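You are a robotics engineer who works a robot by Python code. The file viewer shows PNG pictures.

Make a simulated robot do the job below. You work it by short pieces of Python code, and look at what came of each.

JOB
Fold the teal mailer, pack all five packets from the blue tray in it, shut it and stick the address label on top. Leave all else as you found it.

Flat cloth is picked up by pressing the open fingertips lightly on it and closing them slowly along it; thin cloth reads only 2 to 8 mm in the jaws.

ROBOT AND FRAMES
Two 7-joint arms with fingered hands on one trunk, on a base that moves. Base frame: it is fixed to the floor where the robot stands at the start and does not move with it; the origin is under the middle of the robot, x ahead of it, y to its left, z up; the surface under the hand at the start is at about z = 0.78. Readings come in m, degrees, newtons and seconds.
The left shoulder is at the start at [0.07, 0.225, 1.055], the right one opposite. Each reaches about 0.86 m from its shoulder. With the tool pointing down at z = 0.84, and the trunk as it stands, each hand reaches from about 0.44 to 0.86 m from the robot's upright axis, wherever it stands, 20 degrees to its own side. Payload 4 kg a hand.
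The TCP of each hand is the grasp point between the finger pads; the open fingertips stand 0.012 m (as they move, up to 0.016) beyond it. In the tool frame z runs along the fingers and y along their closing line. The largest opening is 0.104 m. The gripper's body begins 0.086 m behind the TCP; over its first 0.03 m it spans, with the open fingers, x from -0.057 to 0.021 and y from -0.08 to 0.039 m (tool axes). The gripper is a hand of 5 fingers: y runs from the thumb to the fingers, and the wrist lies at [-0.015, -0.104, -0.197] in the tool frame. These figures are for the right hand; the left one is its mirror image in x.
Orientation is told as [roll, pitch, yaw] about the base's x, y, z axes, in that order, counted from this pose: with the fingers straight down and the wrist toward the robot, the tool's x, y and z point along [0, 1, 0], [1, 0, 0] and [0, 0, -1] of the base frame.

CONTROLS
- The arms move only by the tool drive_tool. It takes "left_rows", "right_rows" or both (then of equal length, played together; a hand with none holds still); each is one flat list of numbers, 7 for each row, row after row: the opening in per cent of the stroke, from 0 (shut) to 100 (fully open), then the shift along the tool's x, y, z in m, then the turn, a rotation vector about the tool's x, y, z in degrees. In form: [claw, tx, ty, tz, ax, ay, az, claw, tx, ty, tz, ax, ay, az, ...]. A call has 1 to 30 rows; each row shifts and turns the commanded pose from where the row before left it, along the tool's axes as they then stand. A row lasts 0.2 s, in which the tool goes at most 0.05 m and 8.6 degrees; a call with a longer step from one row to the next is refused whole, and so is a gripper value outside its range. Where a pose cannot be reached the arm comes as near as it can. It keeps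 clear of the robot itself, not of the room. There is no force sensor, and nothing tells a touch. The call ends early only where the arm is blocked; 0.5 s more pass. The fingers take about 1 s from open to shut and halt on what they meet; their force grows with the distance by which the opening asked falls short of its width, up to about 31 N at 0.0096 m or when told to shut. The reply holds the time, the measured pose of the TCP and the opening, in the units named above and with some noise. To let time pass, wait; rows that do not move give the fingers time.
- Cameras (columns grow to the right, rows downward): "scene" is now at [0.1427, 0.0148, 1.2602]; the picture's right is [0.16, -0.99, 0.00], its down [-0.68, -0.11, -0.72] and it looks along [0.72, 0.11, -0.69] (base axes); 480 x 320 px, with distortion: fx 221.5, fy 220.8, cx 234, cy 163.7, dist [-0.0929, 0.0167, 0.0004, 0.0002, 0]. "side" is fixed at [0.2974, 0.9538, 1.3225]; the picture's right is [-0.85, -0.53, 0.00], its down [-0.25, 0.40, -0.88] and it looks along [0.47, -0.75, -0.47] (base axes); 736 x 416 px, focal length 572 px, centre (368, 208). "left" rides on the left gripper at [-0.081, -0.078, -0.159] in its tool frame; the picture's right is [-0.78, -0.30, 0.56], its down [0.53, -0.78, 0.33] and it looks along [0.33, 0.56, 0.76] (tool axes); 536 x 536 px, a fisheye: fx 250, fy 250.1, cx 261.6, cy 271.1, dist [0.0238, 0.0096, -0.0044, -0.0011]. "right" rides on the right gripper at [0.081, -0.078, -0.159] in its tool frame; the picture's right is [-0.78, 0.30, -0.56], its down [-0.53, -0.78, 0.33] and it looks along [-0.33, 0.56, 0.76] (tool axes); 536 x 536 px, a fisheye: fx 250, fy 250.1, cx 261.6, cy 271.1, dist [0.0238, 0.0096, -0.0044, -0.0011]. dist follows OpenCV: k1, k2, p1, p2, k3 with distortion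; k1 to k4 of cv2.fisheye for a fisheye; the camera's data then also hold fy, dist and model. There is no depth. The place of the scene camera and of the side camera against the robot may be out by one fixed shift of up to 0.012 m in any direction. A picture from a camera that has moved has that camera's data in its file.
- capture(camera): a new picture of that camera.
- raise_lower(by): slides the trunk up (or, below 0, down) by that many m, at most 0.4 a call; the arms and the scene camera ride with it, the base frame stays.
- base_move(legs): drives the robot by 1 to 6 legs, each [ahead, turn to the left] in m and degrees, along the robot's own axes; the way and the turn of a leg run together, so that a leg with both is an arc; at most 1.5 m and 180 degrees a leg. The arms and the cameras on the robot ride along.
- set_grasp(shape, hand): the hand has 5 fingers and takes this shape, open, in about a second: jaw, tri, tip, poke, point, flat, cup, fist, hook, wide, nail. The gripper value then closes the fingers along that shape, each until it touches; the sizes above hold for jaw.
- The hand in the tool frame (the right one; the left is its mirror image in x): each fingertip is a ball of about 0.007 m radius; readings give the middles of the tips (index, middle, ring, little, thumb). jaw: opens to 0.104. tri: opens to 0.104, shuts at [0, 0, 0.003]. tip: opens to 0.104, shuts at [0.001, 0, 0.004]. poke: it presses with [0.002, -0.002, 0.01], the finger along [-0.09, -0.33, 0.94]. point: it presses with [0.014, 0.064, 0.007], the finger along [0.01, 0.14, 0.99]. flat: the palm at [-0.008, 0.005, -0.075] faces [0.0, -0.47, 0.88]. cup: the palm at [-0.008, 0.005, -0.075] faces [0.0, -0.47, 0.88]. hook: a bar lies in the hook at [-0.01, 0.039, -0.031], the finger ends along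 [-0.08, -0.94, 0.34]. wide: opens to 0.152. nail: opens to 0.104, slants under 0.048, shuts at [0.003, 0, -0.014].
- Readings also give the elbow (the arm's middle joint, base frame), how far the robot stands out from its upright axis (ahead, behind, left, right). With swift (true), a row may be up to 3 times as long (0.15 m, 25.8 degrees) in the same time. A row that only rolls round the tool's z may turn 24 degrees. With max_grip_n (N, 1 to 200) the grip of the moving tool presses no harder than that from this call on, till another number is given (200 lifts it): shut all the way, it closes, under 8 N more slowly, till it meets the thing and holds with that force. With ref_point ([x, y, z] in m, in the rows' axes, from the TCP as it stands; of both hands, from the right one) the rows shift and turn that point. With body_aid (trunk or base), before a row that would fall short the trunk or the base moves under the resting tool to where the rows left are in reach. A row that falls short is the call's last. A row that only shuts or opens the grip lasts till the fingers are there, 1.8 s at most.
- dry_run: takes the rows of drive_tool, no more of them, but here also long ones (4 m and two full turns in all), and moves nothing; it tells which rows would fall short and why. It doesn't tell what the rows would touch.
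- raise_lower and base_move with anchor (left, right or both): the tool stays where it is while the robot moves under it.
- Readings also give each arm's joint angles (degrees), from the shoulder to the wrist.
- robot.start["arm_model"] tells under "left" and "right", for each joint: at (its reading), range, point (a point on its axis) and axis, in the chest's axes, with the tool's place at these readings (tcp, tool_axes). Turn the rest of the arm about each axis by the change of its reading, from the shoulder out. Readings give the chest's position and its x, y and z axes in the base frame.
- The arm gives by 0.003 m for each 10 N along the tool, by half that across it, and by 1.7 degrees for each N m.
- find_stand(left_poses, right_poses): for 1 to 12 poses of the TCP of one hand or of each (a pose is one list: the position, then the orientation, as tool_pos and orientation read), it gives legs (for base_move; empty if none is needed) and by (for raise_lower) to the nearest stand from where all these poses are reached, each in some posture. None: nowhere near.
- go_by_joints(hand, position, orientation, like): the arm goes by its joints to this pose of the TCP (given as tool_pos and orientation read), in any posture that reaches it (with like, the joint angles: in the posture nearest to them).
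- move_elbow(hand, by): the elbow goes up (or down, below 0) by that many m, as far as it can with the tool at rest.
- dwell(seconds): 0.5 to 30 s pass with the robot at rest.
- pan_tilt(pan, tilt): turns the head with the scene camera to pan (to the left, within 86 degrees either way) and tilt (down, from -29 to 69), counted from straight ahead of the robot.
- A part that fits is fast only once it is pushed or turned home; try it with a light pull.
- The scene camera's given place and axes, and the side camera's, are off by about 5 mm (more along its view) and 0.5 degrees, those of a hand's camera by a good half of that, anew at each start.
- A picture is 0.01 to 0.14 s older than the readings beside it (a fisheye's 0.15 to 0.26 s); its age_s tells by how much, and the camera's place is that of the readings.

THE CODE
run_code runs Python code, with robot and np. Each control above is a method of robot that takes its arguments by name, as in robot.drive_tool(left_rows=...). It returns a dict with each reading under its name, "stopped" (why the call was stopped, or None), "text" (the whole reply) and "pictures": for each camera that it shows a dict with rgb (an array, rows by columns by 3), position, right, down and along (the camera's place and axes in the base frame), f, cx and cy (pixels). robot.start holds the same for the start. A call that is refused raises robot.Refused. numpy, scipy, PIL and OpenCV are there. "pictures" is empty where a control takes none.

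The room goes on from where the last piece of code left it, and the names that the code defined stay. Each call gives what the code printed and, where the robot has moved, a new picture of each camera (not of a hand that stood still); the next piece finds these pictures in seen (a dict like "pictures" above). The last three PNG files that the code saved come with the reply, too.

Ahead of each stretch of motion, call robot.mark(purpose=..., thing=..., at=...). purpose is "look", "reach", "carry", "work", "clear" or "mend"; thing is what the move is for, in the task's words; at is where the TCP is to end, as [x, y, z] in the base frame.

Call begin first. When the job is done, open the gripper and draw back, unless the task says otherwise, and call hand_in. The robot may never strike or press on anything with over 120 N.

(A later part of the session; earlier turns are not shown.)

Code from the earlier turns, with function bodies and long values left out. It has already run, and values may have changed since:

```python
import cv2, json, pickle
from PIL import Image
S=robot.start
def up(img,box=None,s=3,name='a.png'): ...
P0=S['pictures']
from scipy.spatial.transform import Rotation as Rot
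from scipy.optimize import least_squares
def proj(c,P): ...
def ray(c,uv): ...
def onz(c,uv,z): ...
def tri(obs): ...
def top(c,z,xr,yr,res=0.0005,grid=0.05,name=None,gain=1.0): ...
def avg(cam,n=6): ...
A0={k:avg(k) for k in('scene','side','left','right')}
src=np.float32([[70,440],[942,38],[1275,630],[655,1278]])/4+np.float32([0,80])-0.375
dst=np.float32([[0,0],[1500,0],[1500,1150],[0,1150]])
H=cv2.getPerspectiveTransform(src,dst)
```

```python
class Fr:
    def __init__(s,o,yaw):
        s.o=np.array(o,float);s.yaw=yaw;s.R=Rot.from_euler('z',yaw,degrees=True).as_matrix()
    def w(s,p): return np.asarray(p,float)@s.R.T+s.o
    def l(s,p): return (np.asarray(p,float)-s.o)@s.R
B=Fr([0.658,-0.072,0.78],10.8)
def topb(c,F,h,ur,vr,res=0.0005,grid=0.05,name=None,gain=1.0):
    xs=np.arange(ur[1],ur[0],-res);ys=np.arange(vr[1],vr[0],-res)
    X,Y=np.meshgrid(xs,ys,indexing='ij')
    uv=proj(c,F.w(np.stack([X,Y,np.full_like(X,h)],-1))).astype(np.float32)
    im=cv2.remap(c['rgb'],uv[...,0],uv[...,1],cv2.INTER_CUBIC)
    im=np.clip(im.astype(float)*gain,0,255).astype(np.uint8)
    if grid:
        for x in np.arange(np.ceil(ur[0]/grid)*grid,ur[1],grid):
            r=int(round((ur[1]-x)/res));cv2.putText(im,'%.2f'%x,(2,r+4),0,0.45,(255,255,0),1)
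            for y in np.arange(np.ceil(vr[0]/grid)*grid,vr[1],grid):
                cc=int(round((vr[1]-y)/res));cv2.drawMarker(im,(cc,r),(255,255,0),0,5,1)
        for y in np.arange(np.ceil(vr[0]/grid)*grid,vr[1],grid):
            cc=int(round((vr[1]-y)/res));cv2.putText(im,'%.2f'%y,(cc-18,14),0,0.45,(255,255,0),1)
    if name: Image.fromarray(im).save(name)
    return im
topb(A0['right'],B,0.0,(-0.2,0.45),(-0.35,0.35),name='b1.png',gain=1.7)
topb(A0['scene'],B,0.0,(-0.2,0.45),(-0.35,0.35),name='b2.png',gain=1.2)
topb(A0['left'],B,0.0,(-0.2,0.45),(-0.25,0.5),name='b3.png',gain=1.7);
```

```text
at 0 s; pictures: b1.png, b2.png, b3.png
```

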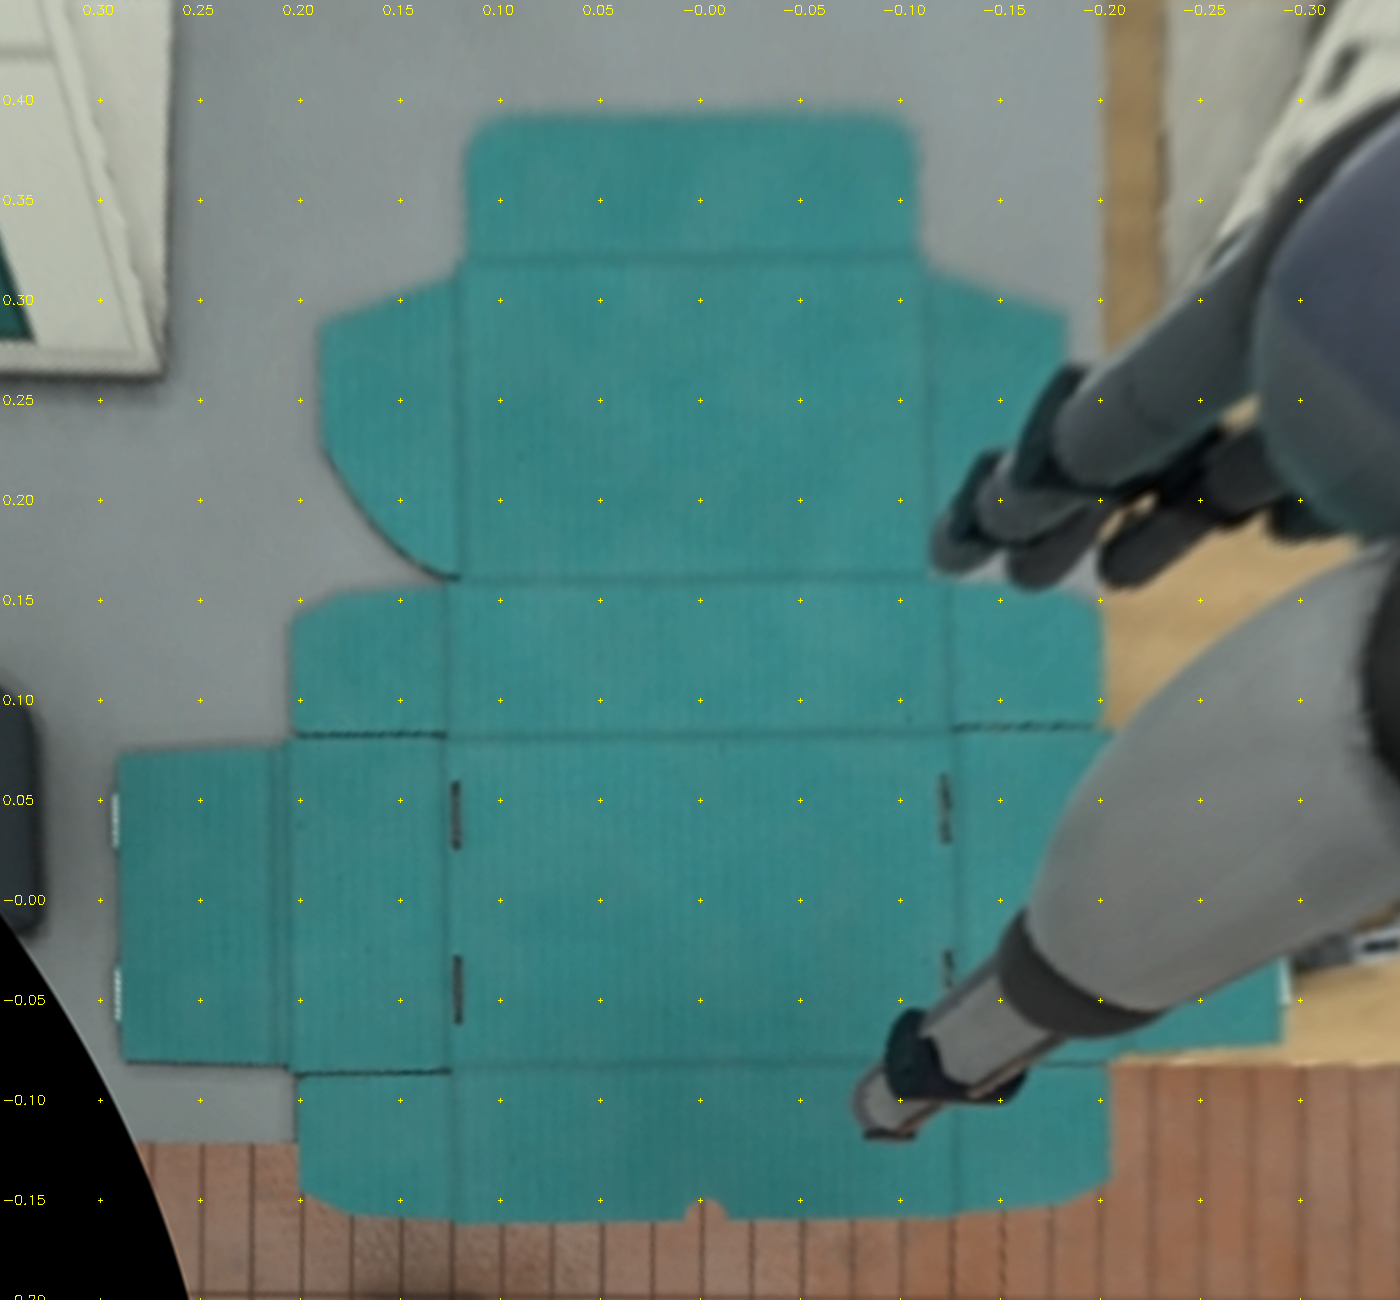

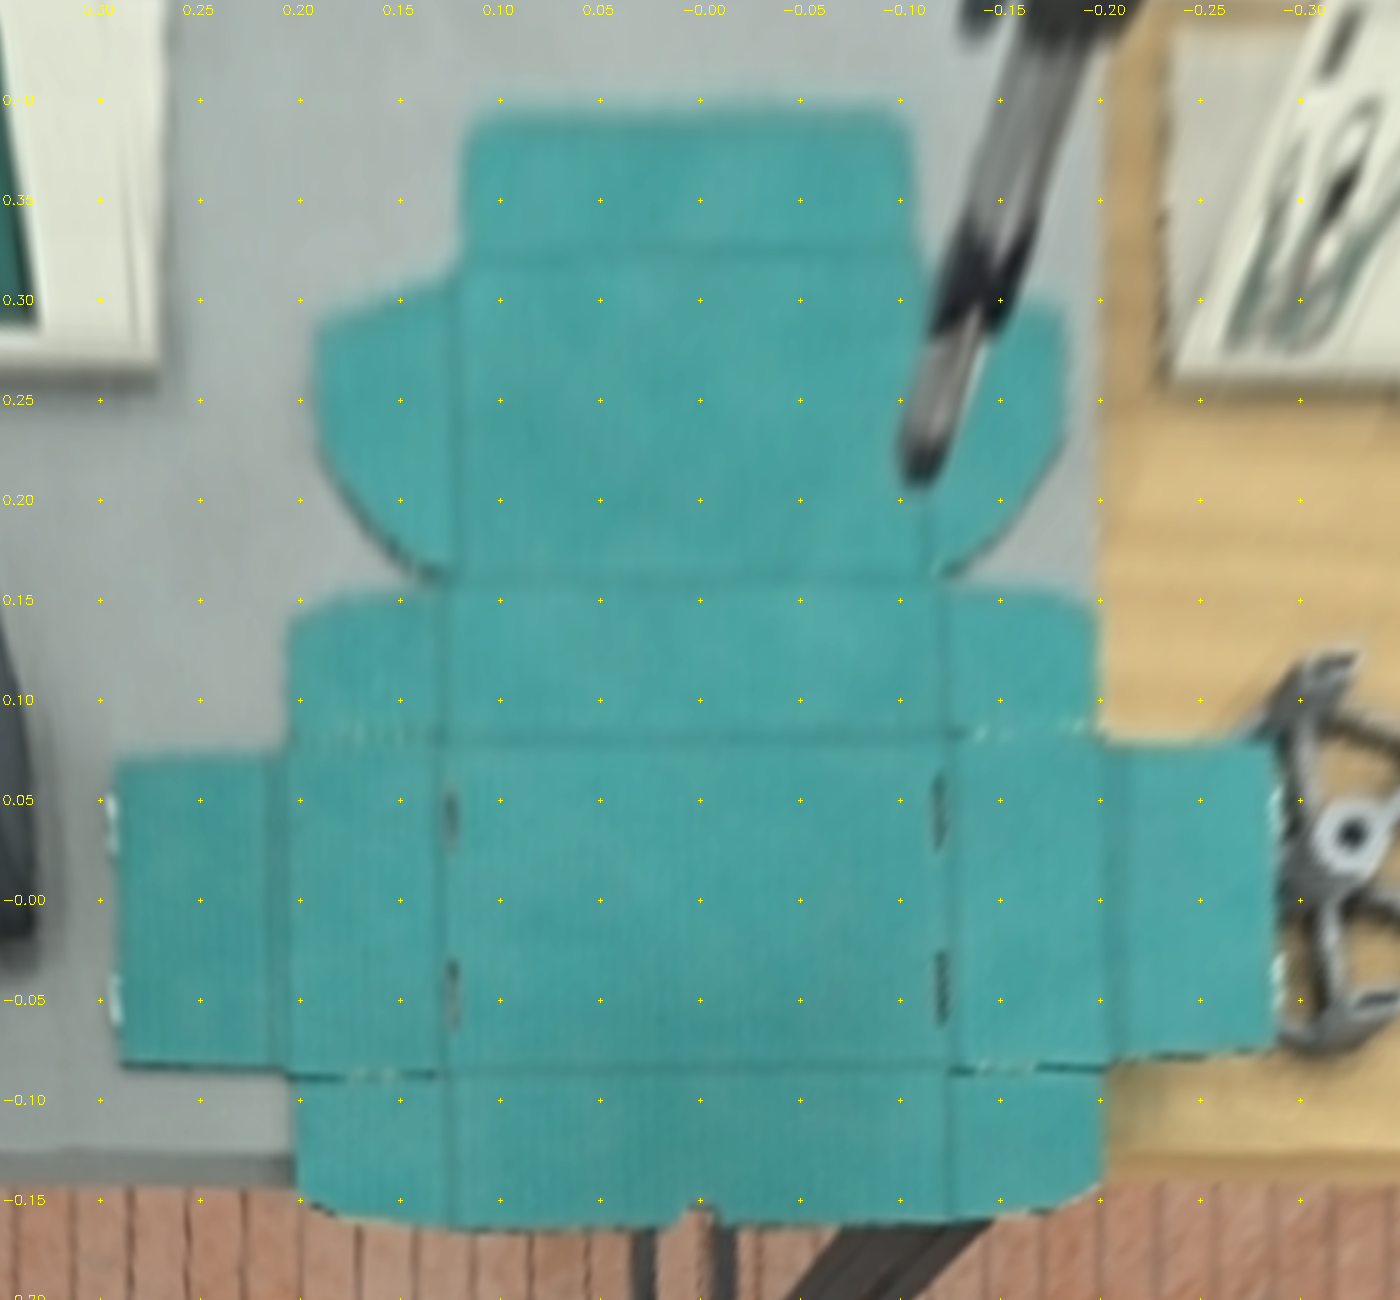

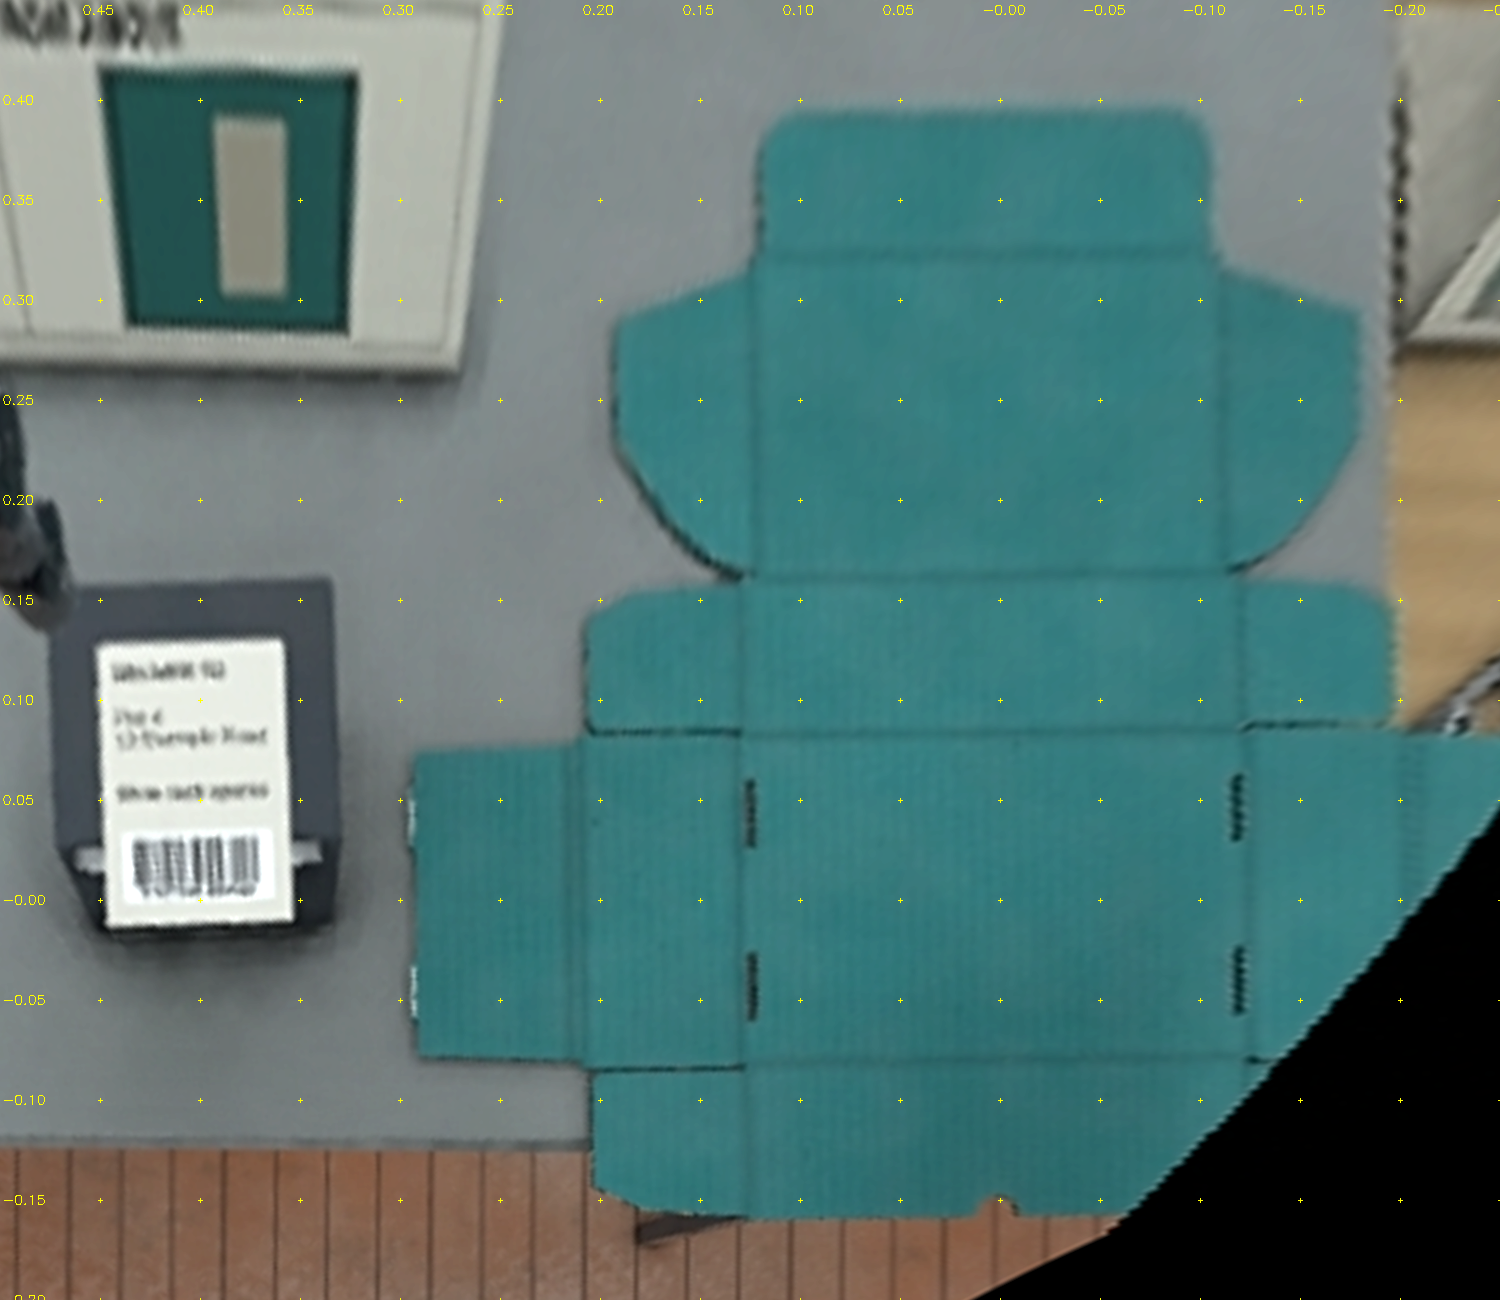

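```python
R0=np.array([[0,1,0],[1,0,0],[0,0,-1.]]).T
def Rof(o): return Rot.from_euler('xyz',o,degrees=True).as_matrix()@R0
def oriof(R): return Rot.from_matrix(R@R0.T).as_euler('xyz',degrees=True)
def pose(r,h): return np.array(r[h+'_tool_pos']),Rof(r[h+'_orientation'])
AM=S['arm_model']
def rodr(a,t):
    K=np.array([[0,-a[2],a[1]],[a[2],0,-a[0]],[-a[1],a[0],0]]);return np.eye(3)+np.sin(t)*K+(1-np.cos(t))*K@K
ARM={h:dict(at=np.array(AM[h]['at']),rng=np.array(AM[h]['range']),pt=np.array(AM[h]['point']),ax=np.array([np.array(a)/np.linalg.norm(a) for a in AM[h]['axis']]),tcp=np.array(AM[h]['tcp']),R=np.array(AM[h]['tool_axes']).T) for h in('left','right')}
def fk(h,q):
    m=ARM[h];R=np.eye(3);t=np.zeros(3);pts=[];axs=[]
    for i in range(7):
        pts.append(R@m['pt'][i]+t);axs.append(R@m['ax'][i])
        Ri=rodr(m['ax'][i],np.radians(q[i]-m['at'][i]));ti=m['pt'][i]-Ri@m['pt'][i]
        t=R@ti+t;R=R@Ri
    return R@m['tcp']+t,R@m['R'],np.array(pts),np.array(axs)
for h in ARM: 
    print(h,fk(h,np.zeros(7))[2])
    p,R,pts,axs=fk(h,ARM[h]['at']); print('wrist in tool',(pts[5]-p)@R,(pts[6]-p)@R, axs[6]@R, 'len',np.linalg.norm(pts[3]-pts[1]),np.linalg.norm(pts[5]-pts[3]))
# view of hand rectified on its own tool plane
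def planeview(c,o,ex,ey,xr,yr,res=0.00025,name=None,gain=1.5,grid=0.02):
    xs=np.arange(xr[0],xr[1],res);ys=np.arange(yr[0],yr[1],res)
    X,Y=np.meshgrid(xs,ys)
    uv=proj(c,o+X[...,None]*ex+Y[...,None]*ey).astype(np.float32)
    im=cv2.remap(c['rgb'],uv[...,0],uv[...,1],cv2.INTER_CUBIC);im=np.clip(im.astype(float)*gain,0,255).astype(np.uint8)
    for x in np.arange(np.ceil(xr[0]/grid)*grid,xr[1],grid):
        cc=int(round((x-xr[0])/res));cv2.putText(im,'%.2f'%x,(cc-18,14),0,0.45,(255,0,0),1)
        for y in np.arange(np.ceil(yr[0]/grid)*grid,yr[1],grid):
            r=int(round((y-yr[0])/res));cv2.drawMarker(im,(cc,r),(255,0,0),0,5,1);cv2.putText(im,'%.2f'%y,(2,r+4),0,0.45,(255,0,0),1)
    if name: Image.fromarray(im).save(name)
    return im
p,R=pose(S,'left')
planeview(A0['side'],p,-R[:,1],R[:,2],(-0.12,0.2),(-0.25,0.04),name='h1.png')
p,R=pose(S,'right')
planeview(A0['side'],p,-R[:,1],R[:,2],(-0.12,0.2),(-0.25,0.04),name='h2.png')
planeview(A0['right'],p,-R[:,1],R[:,2],(-0.12,0.2),(-0.25,0.04),name='h3.png',gain=2);
```

```text
left [[ 0.0698  0.1549  0.0001]
 [ 0.0698  0.2249  0.0001]
 [ 0.0698  0.225  -0.0989]
 [ 0.0899  0.225  -0.3298]
 [ 0.0699  0.225  -0.429 ]
 [ 0.0699  0.225  -0.6398]
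 [ 0.0699  0.225  -0.6948]]
wrist in tool [ 0.015  -0.1045 -0.1973] [ 0.015  -0.0713 -0.1534] [ 0.     -0.6018 -0.7986] len 0.3305488919963278 0.3106193973337789
right [[ 0.0698 -0.1551  0.0001]
 [ 0.0698 -0.2251  0.0001]
 [ 0.0698 -0.2252 -0.0989]
 [ 0.0898 -0.2252 -0.3299]
 [ 0.0698 -0.2251 -0.4292]
 [ 0.0699 -0.2251 -0.64  ]
 [ 0.0698 -0.2251 -0.6949]]
wrist in tool [-0.015  -0.1044 -0.1972] [-0.0151 -0.0714 -0.1534] [0.     0.6018 0.7987] len 0.33062205008135803 0.3106925329002936
at 0 s; pictures: h1.png, h2.png, h3.png
```

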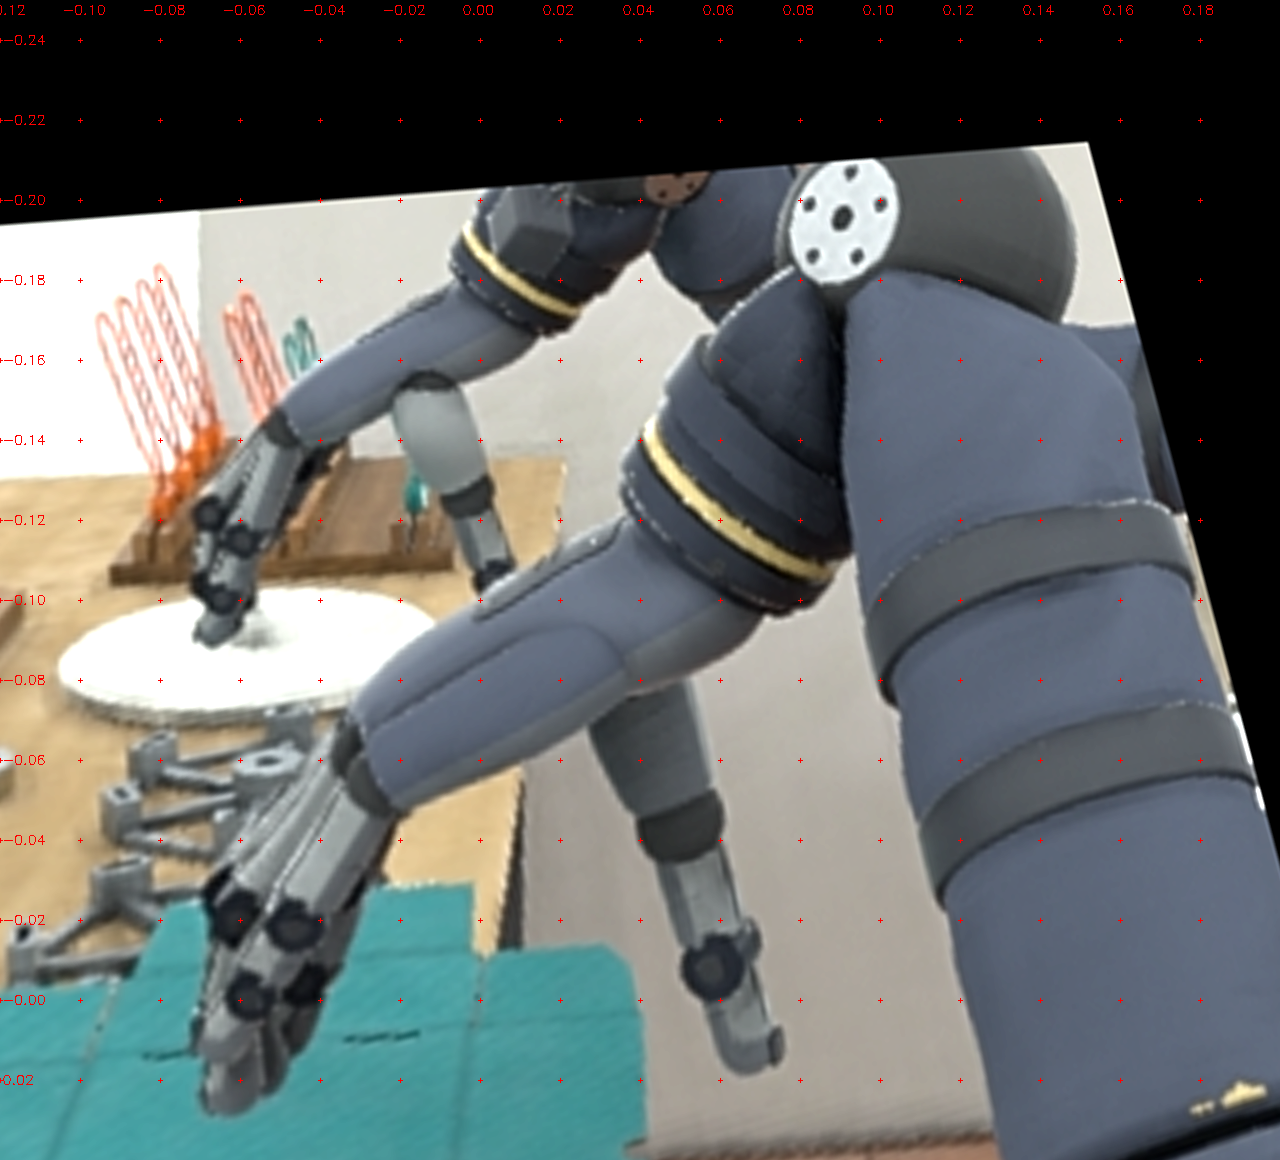

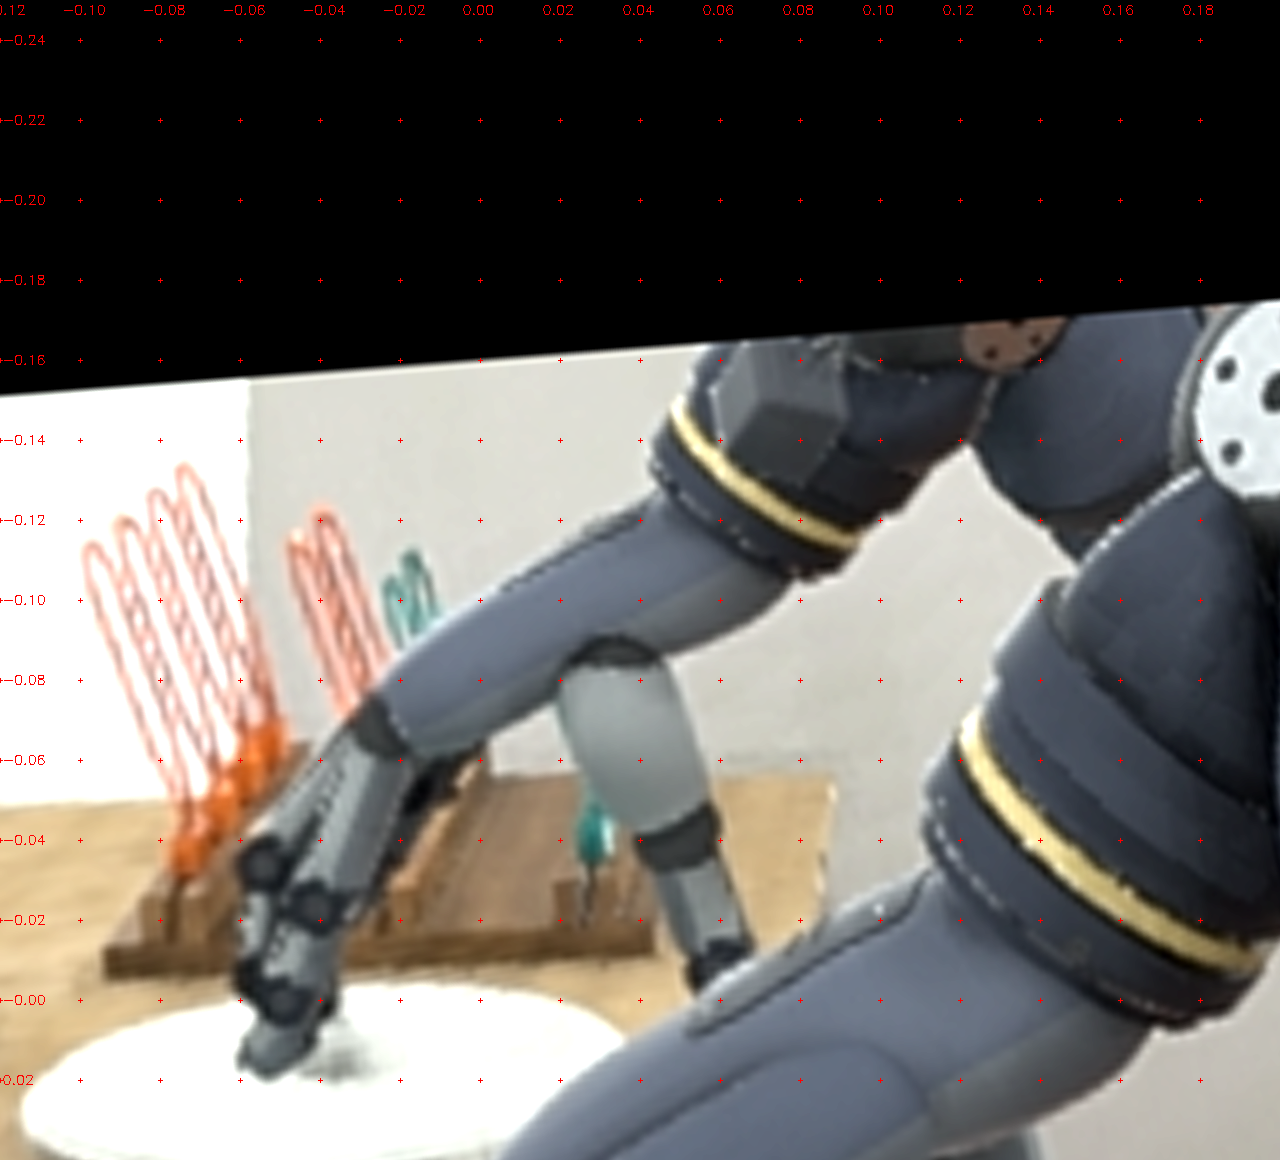

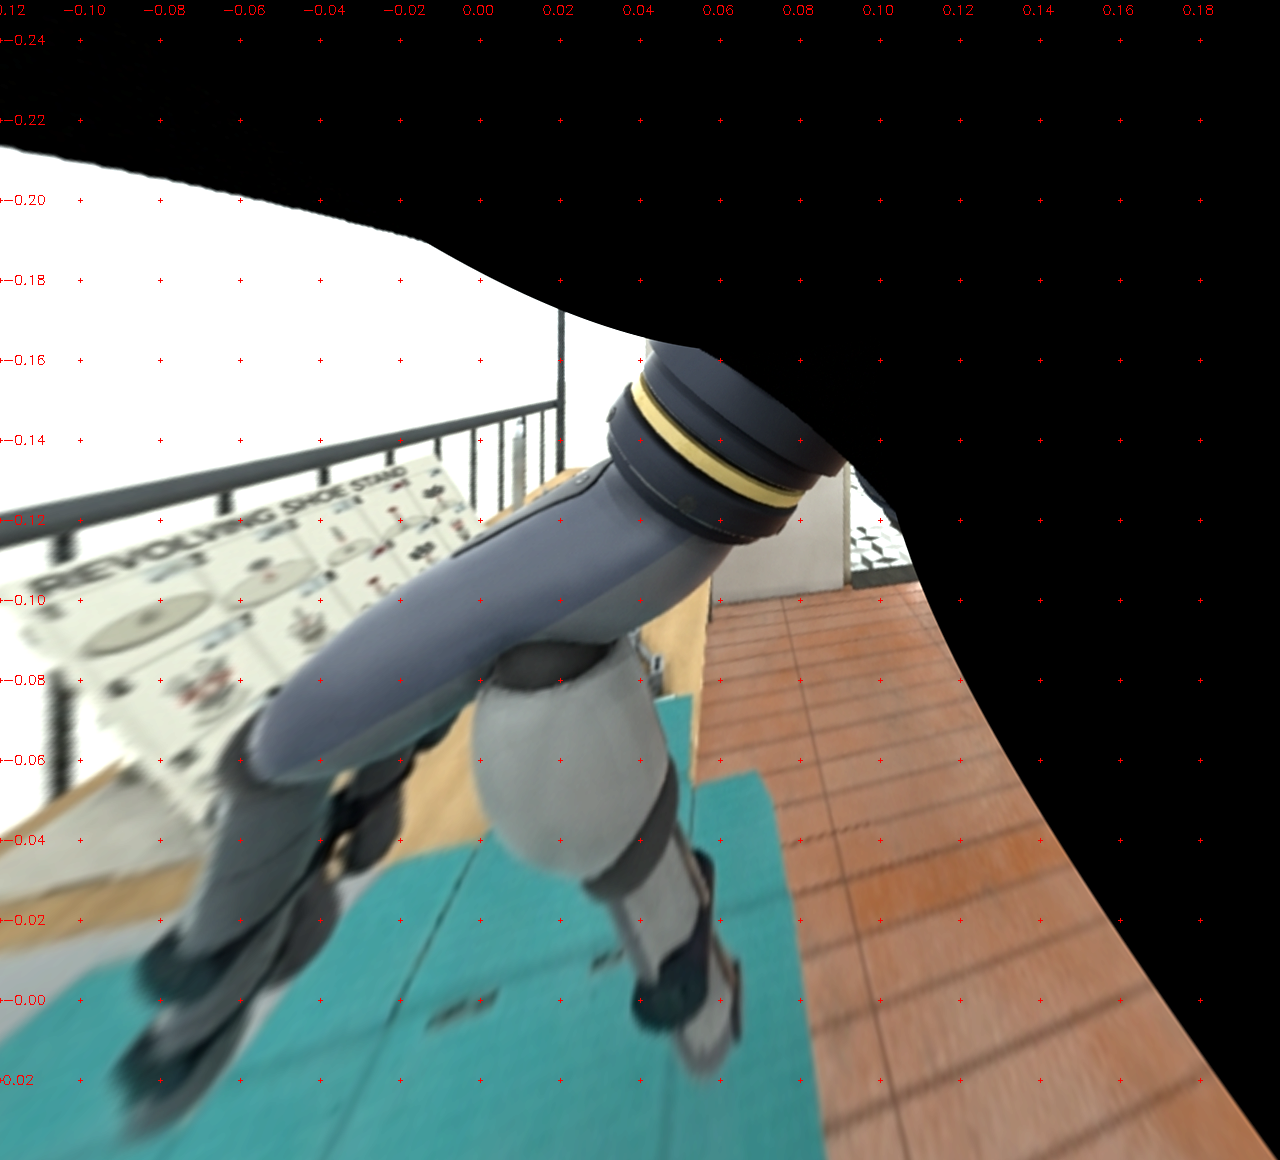

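```python
topb(A0['side'],B,0.0,(-0.2,0.45),(-0.35,0.35),name='b4.png',gain=1.4)
up(np.clip(A0['side']['rgb']*1.3,0,255).astype(np.uint8),(310,10,580,190),5,'n1.png')
up(A0['scene']['rgb'],(280,50,480,230),7,'n2.png')
```

```text
at 0 s; pictures: b4.png, n1.png, n2.png
```

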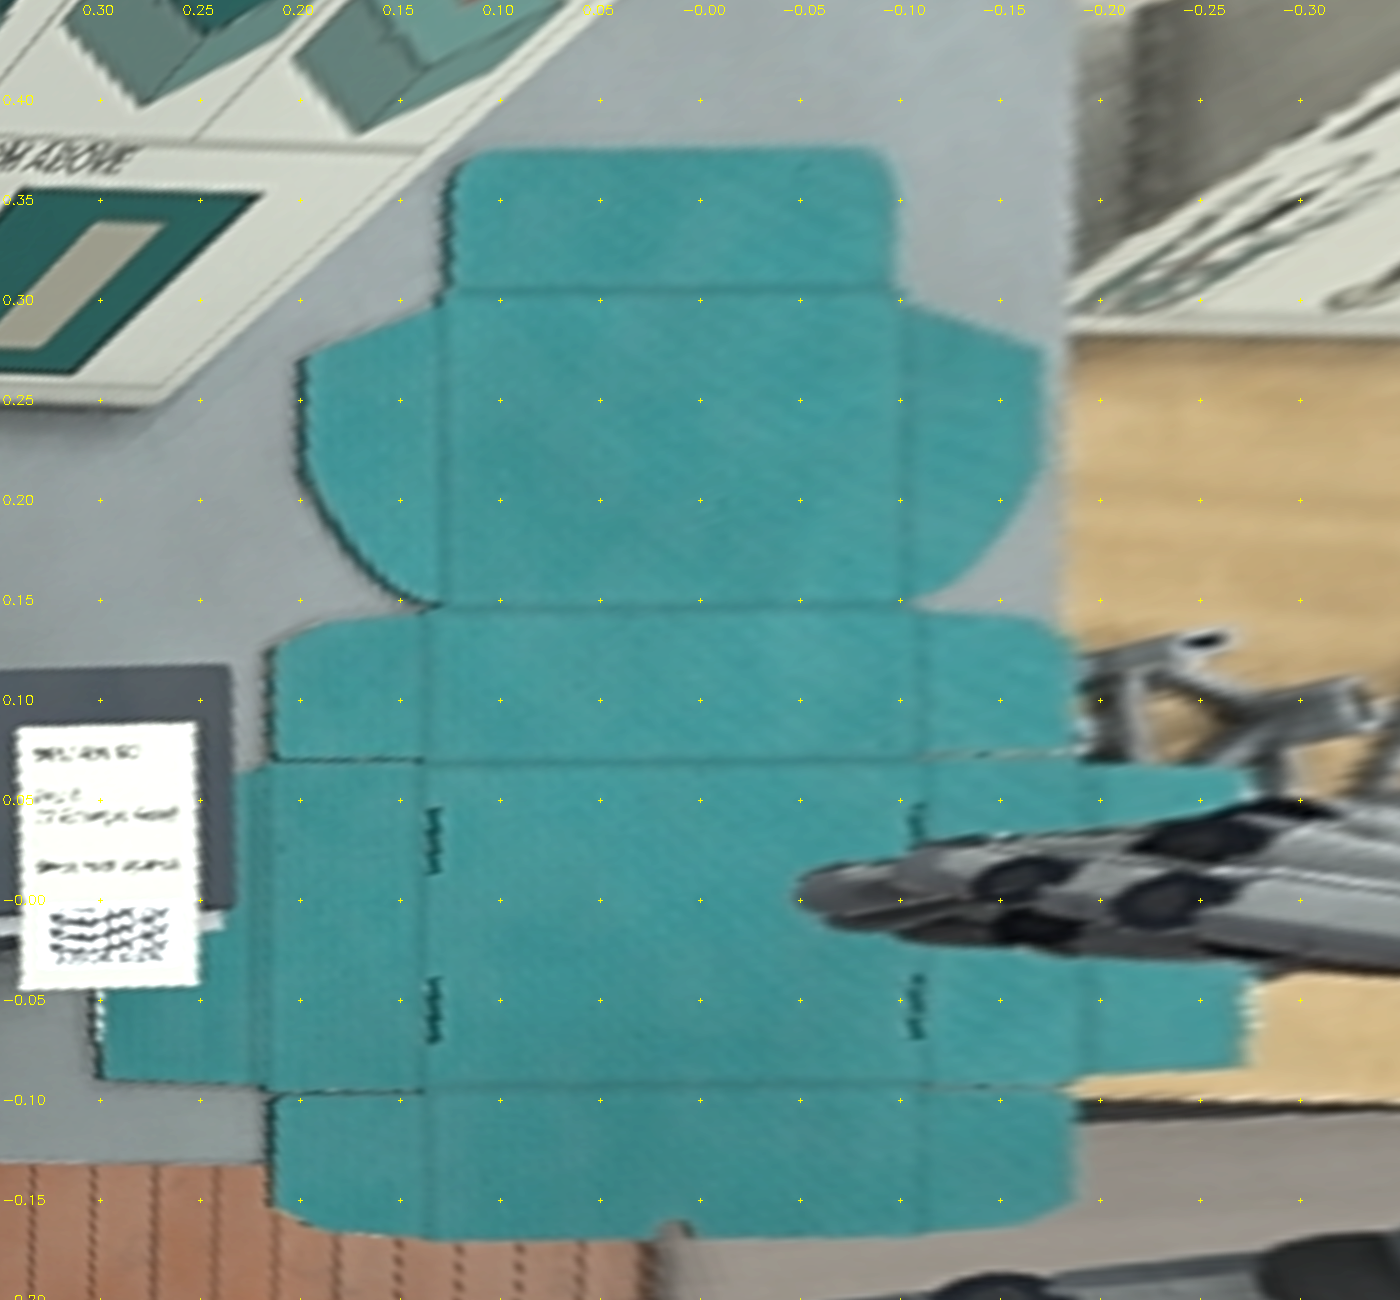

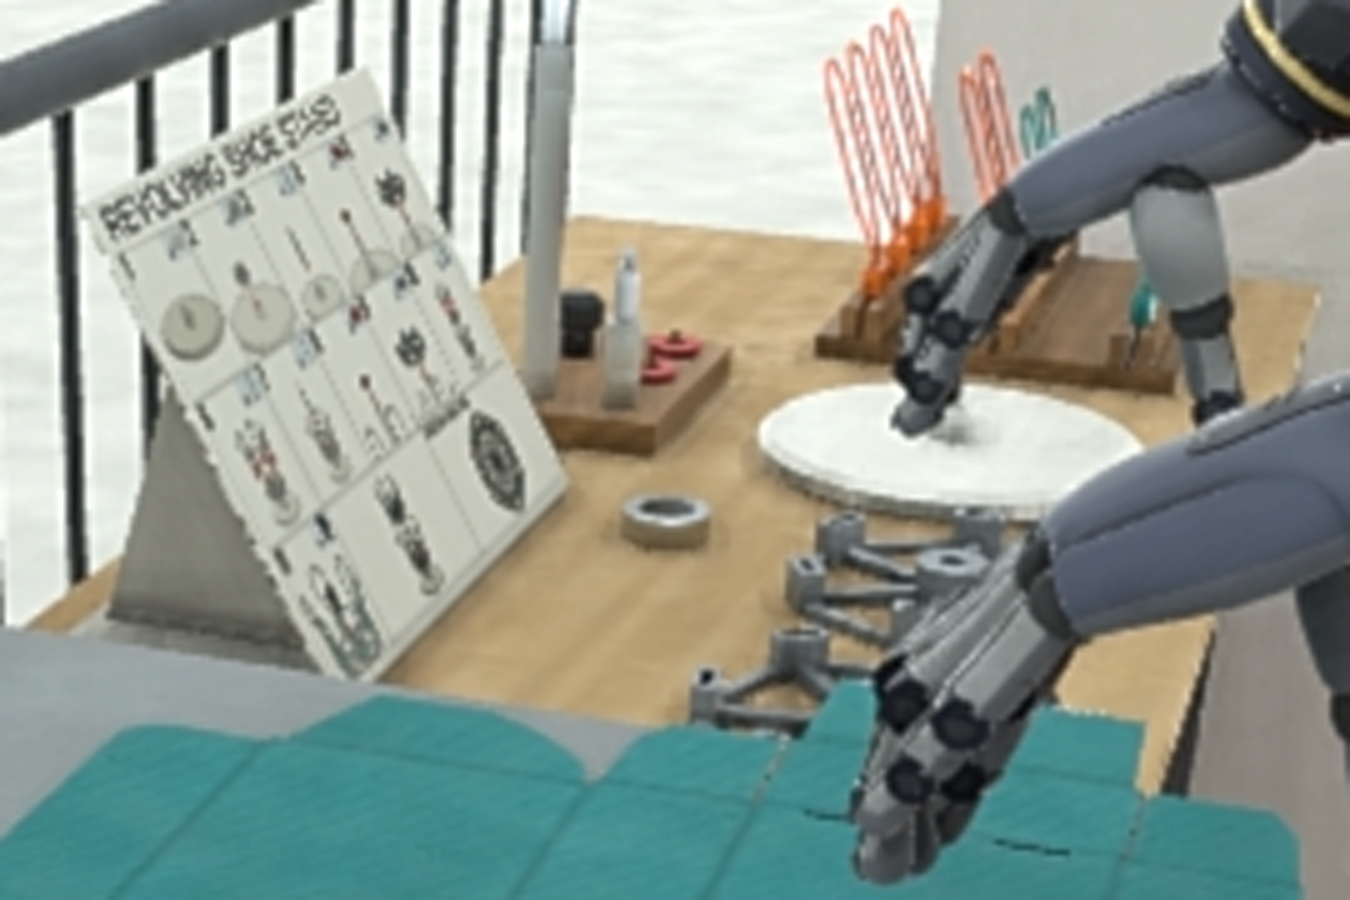

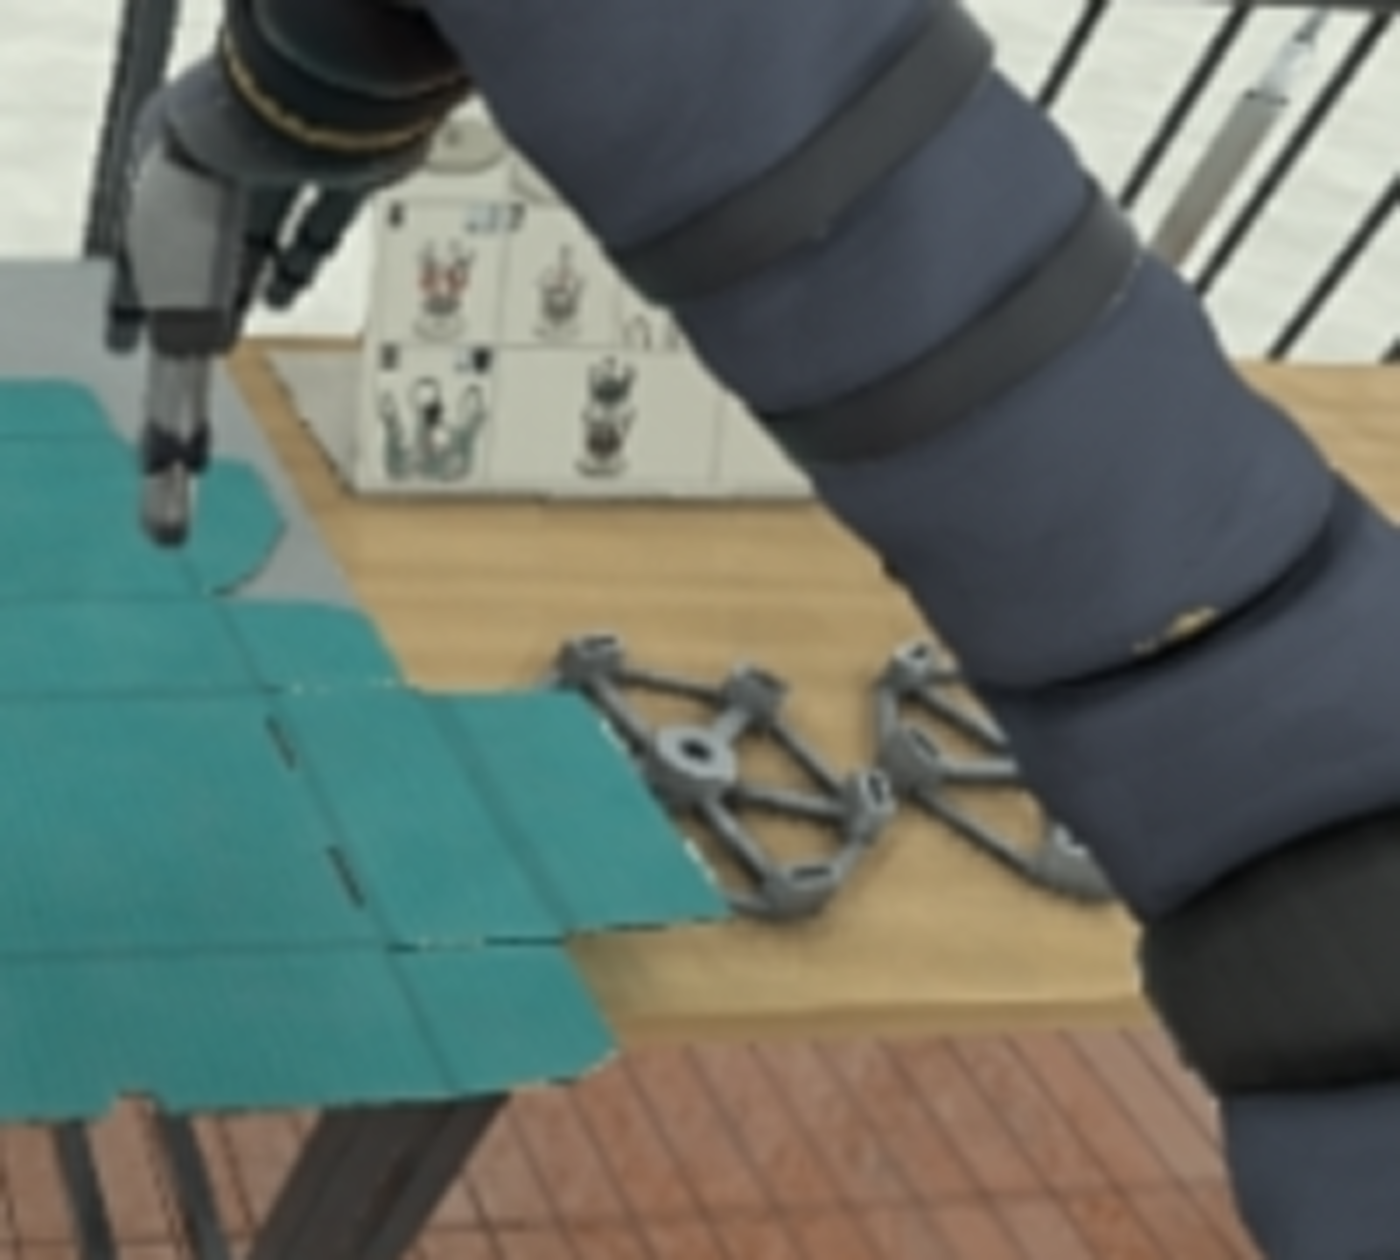

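```python
def rp(c,px,v0=0.35):  # rectified px -> raw px
    return proj(c,B.w([0.45-px[1]*0.0005,v0-px[0]*0.0005,0]))
feat={
'sLB':dict(right=(456,815),scene=(452,818),left=(750,814),side=(434,841)),
'sLF':dict(right=(458,989),scene=(454,993),left=(753,986),side=(434,1010)),
'sRB':dict(right=(945,808),scene=(940,812),left=(1237,807)),
'sRF':dict(scene=(942,988),left=(1239,980),side=(917,1007)),
'iLF':dict(right=(122,1060),scene=(121,1065),left=(419,1056),side=(102,1078)),
'iLB':dict(right=(118,757),scene=(116,760),left=(415,755)),
'notch':dict(right=(705,1198),scene=(702,1208),left=(999,1196),side=(675,1220)),
'flapL':dict(right=(320,325),scene=(315,325),left=(617,320),side=(303,360)),
'flapR':dict(right=(1067,315),scene=(1062,312),left=(1360,314),side=(1043,352)),
'iRF':dict(right=(1283,1041),scene=(1276,1047),side=(1249,1066)),
'xLB':dict(right=(447,735),scene=(444,738),left=(742,732),side=(425,761)),
'xLF':dict(right=(451,1071),scene=(447,1075),left=(745,1067),side=(425,1092)),
'xRB':dict(right=(953,727),scene=(948,733),left=(1243,726),side=(927,756)),
'tkL':dict(right=(463,260),left=(760,258),side=(445,290)),
}
obs=[]
for f,d in feat.items():
    for k,px in d.items(): obs.append((f,k,rp(A0[k],px,0.5 if k=='left' else 0.35)))
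def corr(c,d):
    # d: 3 shift, 3 rotvec in camera axes
    M=np.array([c['right'],c['down'],c['along']]).T
    u,_,vt=np.linalg.svd(M);M=u@vt
    c2=dict(c);c2['position']=c['position']+M@d[:3];M2=M@Rot.from_rotvec(d[3:]).as_matrix()
    c2['right'],c2['down'],c2['along']=M2.T
    return c2
names=list(feat);cams=['scene','side','left','right']
pl,Rl=pose(S,'left');pr,Rr=pose(S,'right')
# thumb tip centres in side picture (from plane views) and scene picture
known=[('side',proj(A0['side'],pl-Rl[:,1]*(748*0.00025-0.12)+Rl[:,2]*(1045*0.00025-0.25)),pl+Rl@S['left_fingertips'][4],1.5),
       ('scene',np.array([264,438])/3-0.33,pl+Rl@S['left_fingertips'][4],0.8),
       ('scene',np.array([166,524])/7-0.43+[280,50],pr+Rr@S['right_fingertips'][4],0.8)]
def res(x):
    C={k:corr(A0[k],x[6*i:6*i+6]) for i,k in enumerate(cams)};z=x[24];Pt=x[25:].reshape(-1,2);r=[]
    for f,k,uv in obs: r+=list((proj(C[k],np.r_[Pt[names.index(f)],z])-uv)/0.5)
    for k,uv,P,s in known: r+=list((proj(C[k],P)-uv)/s)
    for i,k in enumerate(cams):
        s=(0.007,0.4) if i<2 else (0.002,0.2)
        r+=list(x[6*i:6*i+3]/s[0])+list(x[6*i+3:6*i+6]/np.radians(s[1]))
    r.append((z-0.783)/0.005)
    return np.array(r)
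x0=np.r_[np.zeros(24),0.78,np.concatenate([onz(A0[[o for o in obs if o[0]==f][0][1]],[o for o in obs if o[0]==f][0][2],0.78)[0,:2] for f in names])]
sol=least_squares(res,x0,x_scale=0.001);x=sol.x
cov=np.linalg.inv(sol.jac.T@sol.jac)
CAL={k:x[6*i:6*i+6] for i,k in enumerate(cams)}
for k in cams: print(k,CAL[k][:3]*1000,np.degrees(CAL[k][3:]))
print('z',x[24],np.sqrt(cov[24,24]),'cost',sol.cost,len(sol.fun))
print(sol.fun[2*len(obs):2*len(obs)+6])
PT={f:np.r_[x[25+2*i:27+2*i],x[24]] for i,f in enumerate(names)}
cen=np.mean([PT[k] for k in('sLB','sLF','sRB','sRF')],0);d=PT['sLB']+PT['sLF']-PT['sRB']-PT['sRF']+PT['iLF']-PT['iRF']
B0=Fr(cen,np.degrees(np.arctan2(-d[0],d[1])));print(B0.o,B0.yaw)
for f in names: print(f,B0.l(PT[f]))
C0={k:corr(A0[k],CAL[k]) for k in cams}
sd=lambda px:np.array(px)/5-0.4+[310,10];sc=lambda px:np.array(px)/7-0.43+[280,50]
for n,a,b in[('part top',(706,678),(598,643)),('part2',(800,635),(760,680))]:
    p,e=tri([(C0['side'],sd(a)),(C0['scene'],sc(b))]);print(n,B0.l(p),e)
p,e=tri([(C0['left'],rp(A0['left'],(1400,345),0.5)),(C0['scene'],sc((358,497))),(C0['right'],rp(A0['right'],(1170,375)))]);print('card2 corner',B0.l(p),e)
p,e=tri([(C0['left'],rp(A0['left'],(1400,345),0.5)),(C0['scene'],sc((358,497)))]);print('card2 corner',B0.l(p),e)
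for n,a,b in[('label FL',(106,926),(21,989)),('label FR',(294,921),(199,984)),('label BL',(98,645),(17,727)),('label BR',(285,640),(196,722)),('printer top BR',(331,578),(232,664))]:
    p,e=tri([(C0['left'],rp(A0['left'],a,0.5)),(C0['side'],rp(A0['side'],b))]);print(n,p,B0.l(p),e)
```

```text
scene [ 0.364  -7.4837  1.004 ] [-0.3707  0.1197  0.0113]
side [ -4.2136 -10.2818  -2.857 ] [-0.0983 -0.2918 -0.1972]
left [ 0.3976 -0.8497 -1.4663] [ 0.0385  0.177  -0.0671]
right [ 0.1477 -0.5463 -0.1162] [-0.0175  0.0448  0.0166]
z 0.7814964632382984 0.0018487634089585816 cost 9.572932131528086 133
[-0.0981 -0.2162 -0.204  -0.2331  0.6143 -0.5192]
[ 0.659  -0.0724  0.7815] 11.653991060458372
sLB [0.0433 0.1219 0.    ]
sLF [-0.043   0.1222  0.    ]
sRB [ 0.0432 -0.1221  0.    ]
sRF [-0.0435 -0.122   0.    ]
iLF [-0.0758  0.2899  0.    ]
iLB [0.0749 0.2896 0.    ]
notch [-0.1499  0.0003  0.    ]
flapL [0.2882 0.1857 0.    ]
flapR [ 0.288  -0.1867  0.    ]
iRF [-0.0753 -0.2892  0.    ]
xLB [0.0836 0.1257 0.    ]
xLF [-0.0839  0.1265  0.    ]
xRB [ 0.0836 -0.1266  0.    ]
tkL [0.3211 0.1139 0.    ]
part top [ 0.1595 -0.3583 -0.0376] [array([-0., -0.]), array([-0.,  0.])]
part2 [ 0.1247 -0.4391 -0.0376] [array([0. , 0.1]), array([ 0., -0.])]
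card2 corner [ 0.3192 -0.2788 -0.0485] [array([3.7, 0. ]), array([-0.2,  0.8]), array([-0.4, -4.9])]
card2 corner [ 0.3507 -0.2968 -0.0651] [array([-0., -0.]), array([-0.,  0.])]
label FL [0.5283 0.3388 0.854 ] [-0.0449  0.4292  0.0725] [array([-0. , -0.1]), array([0.1, 0.1])]
label FR [0.545  0.2634 0.8545] [-0.0438  0.3519  0.073 ] [array([-0.2, -0.2]), array([0.2, 0.2])]
label BL [0.6408 0.3635 0.8543] [0.0702 0.4306 0.0728] [array([-0.1, -0.1]), array([0.1, 0.1])]
label BR [0.657  0.2884 0.8552] [0.0709 0.3538 0.0738] [array([-0.2, -0.2]), array([0.2, 0.3])]
printer top BR [0.6869 0.2749 0.8533] [0.0975 0.3345 0.0718] [array([-0.1, -0.1]), array([0.1, 0.1])]
at 0 s; pictures: none, as the robot has not moved
```

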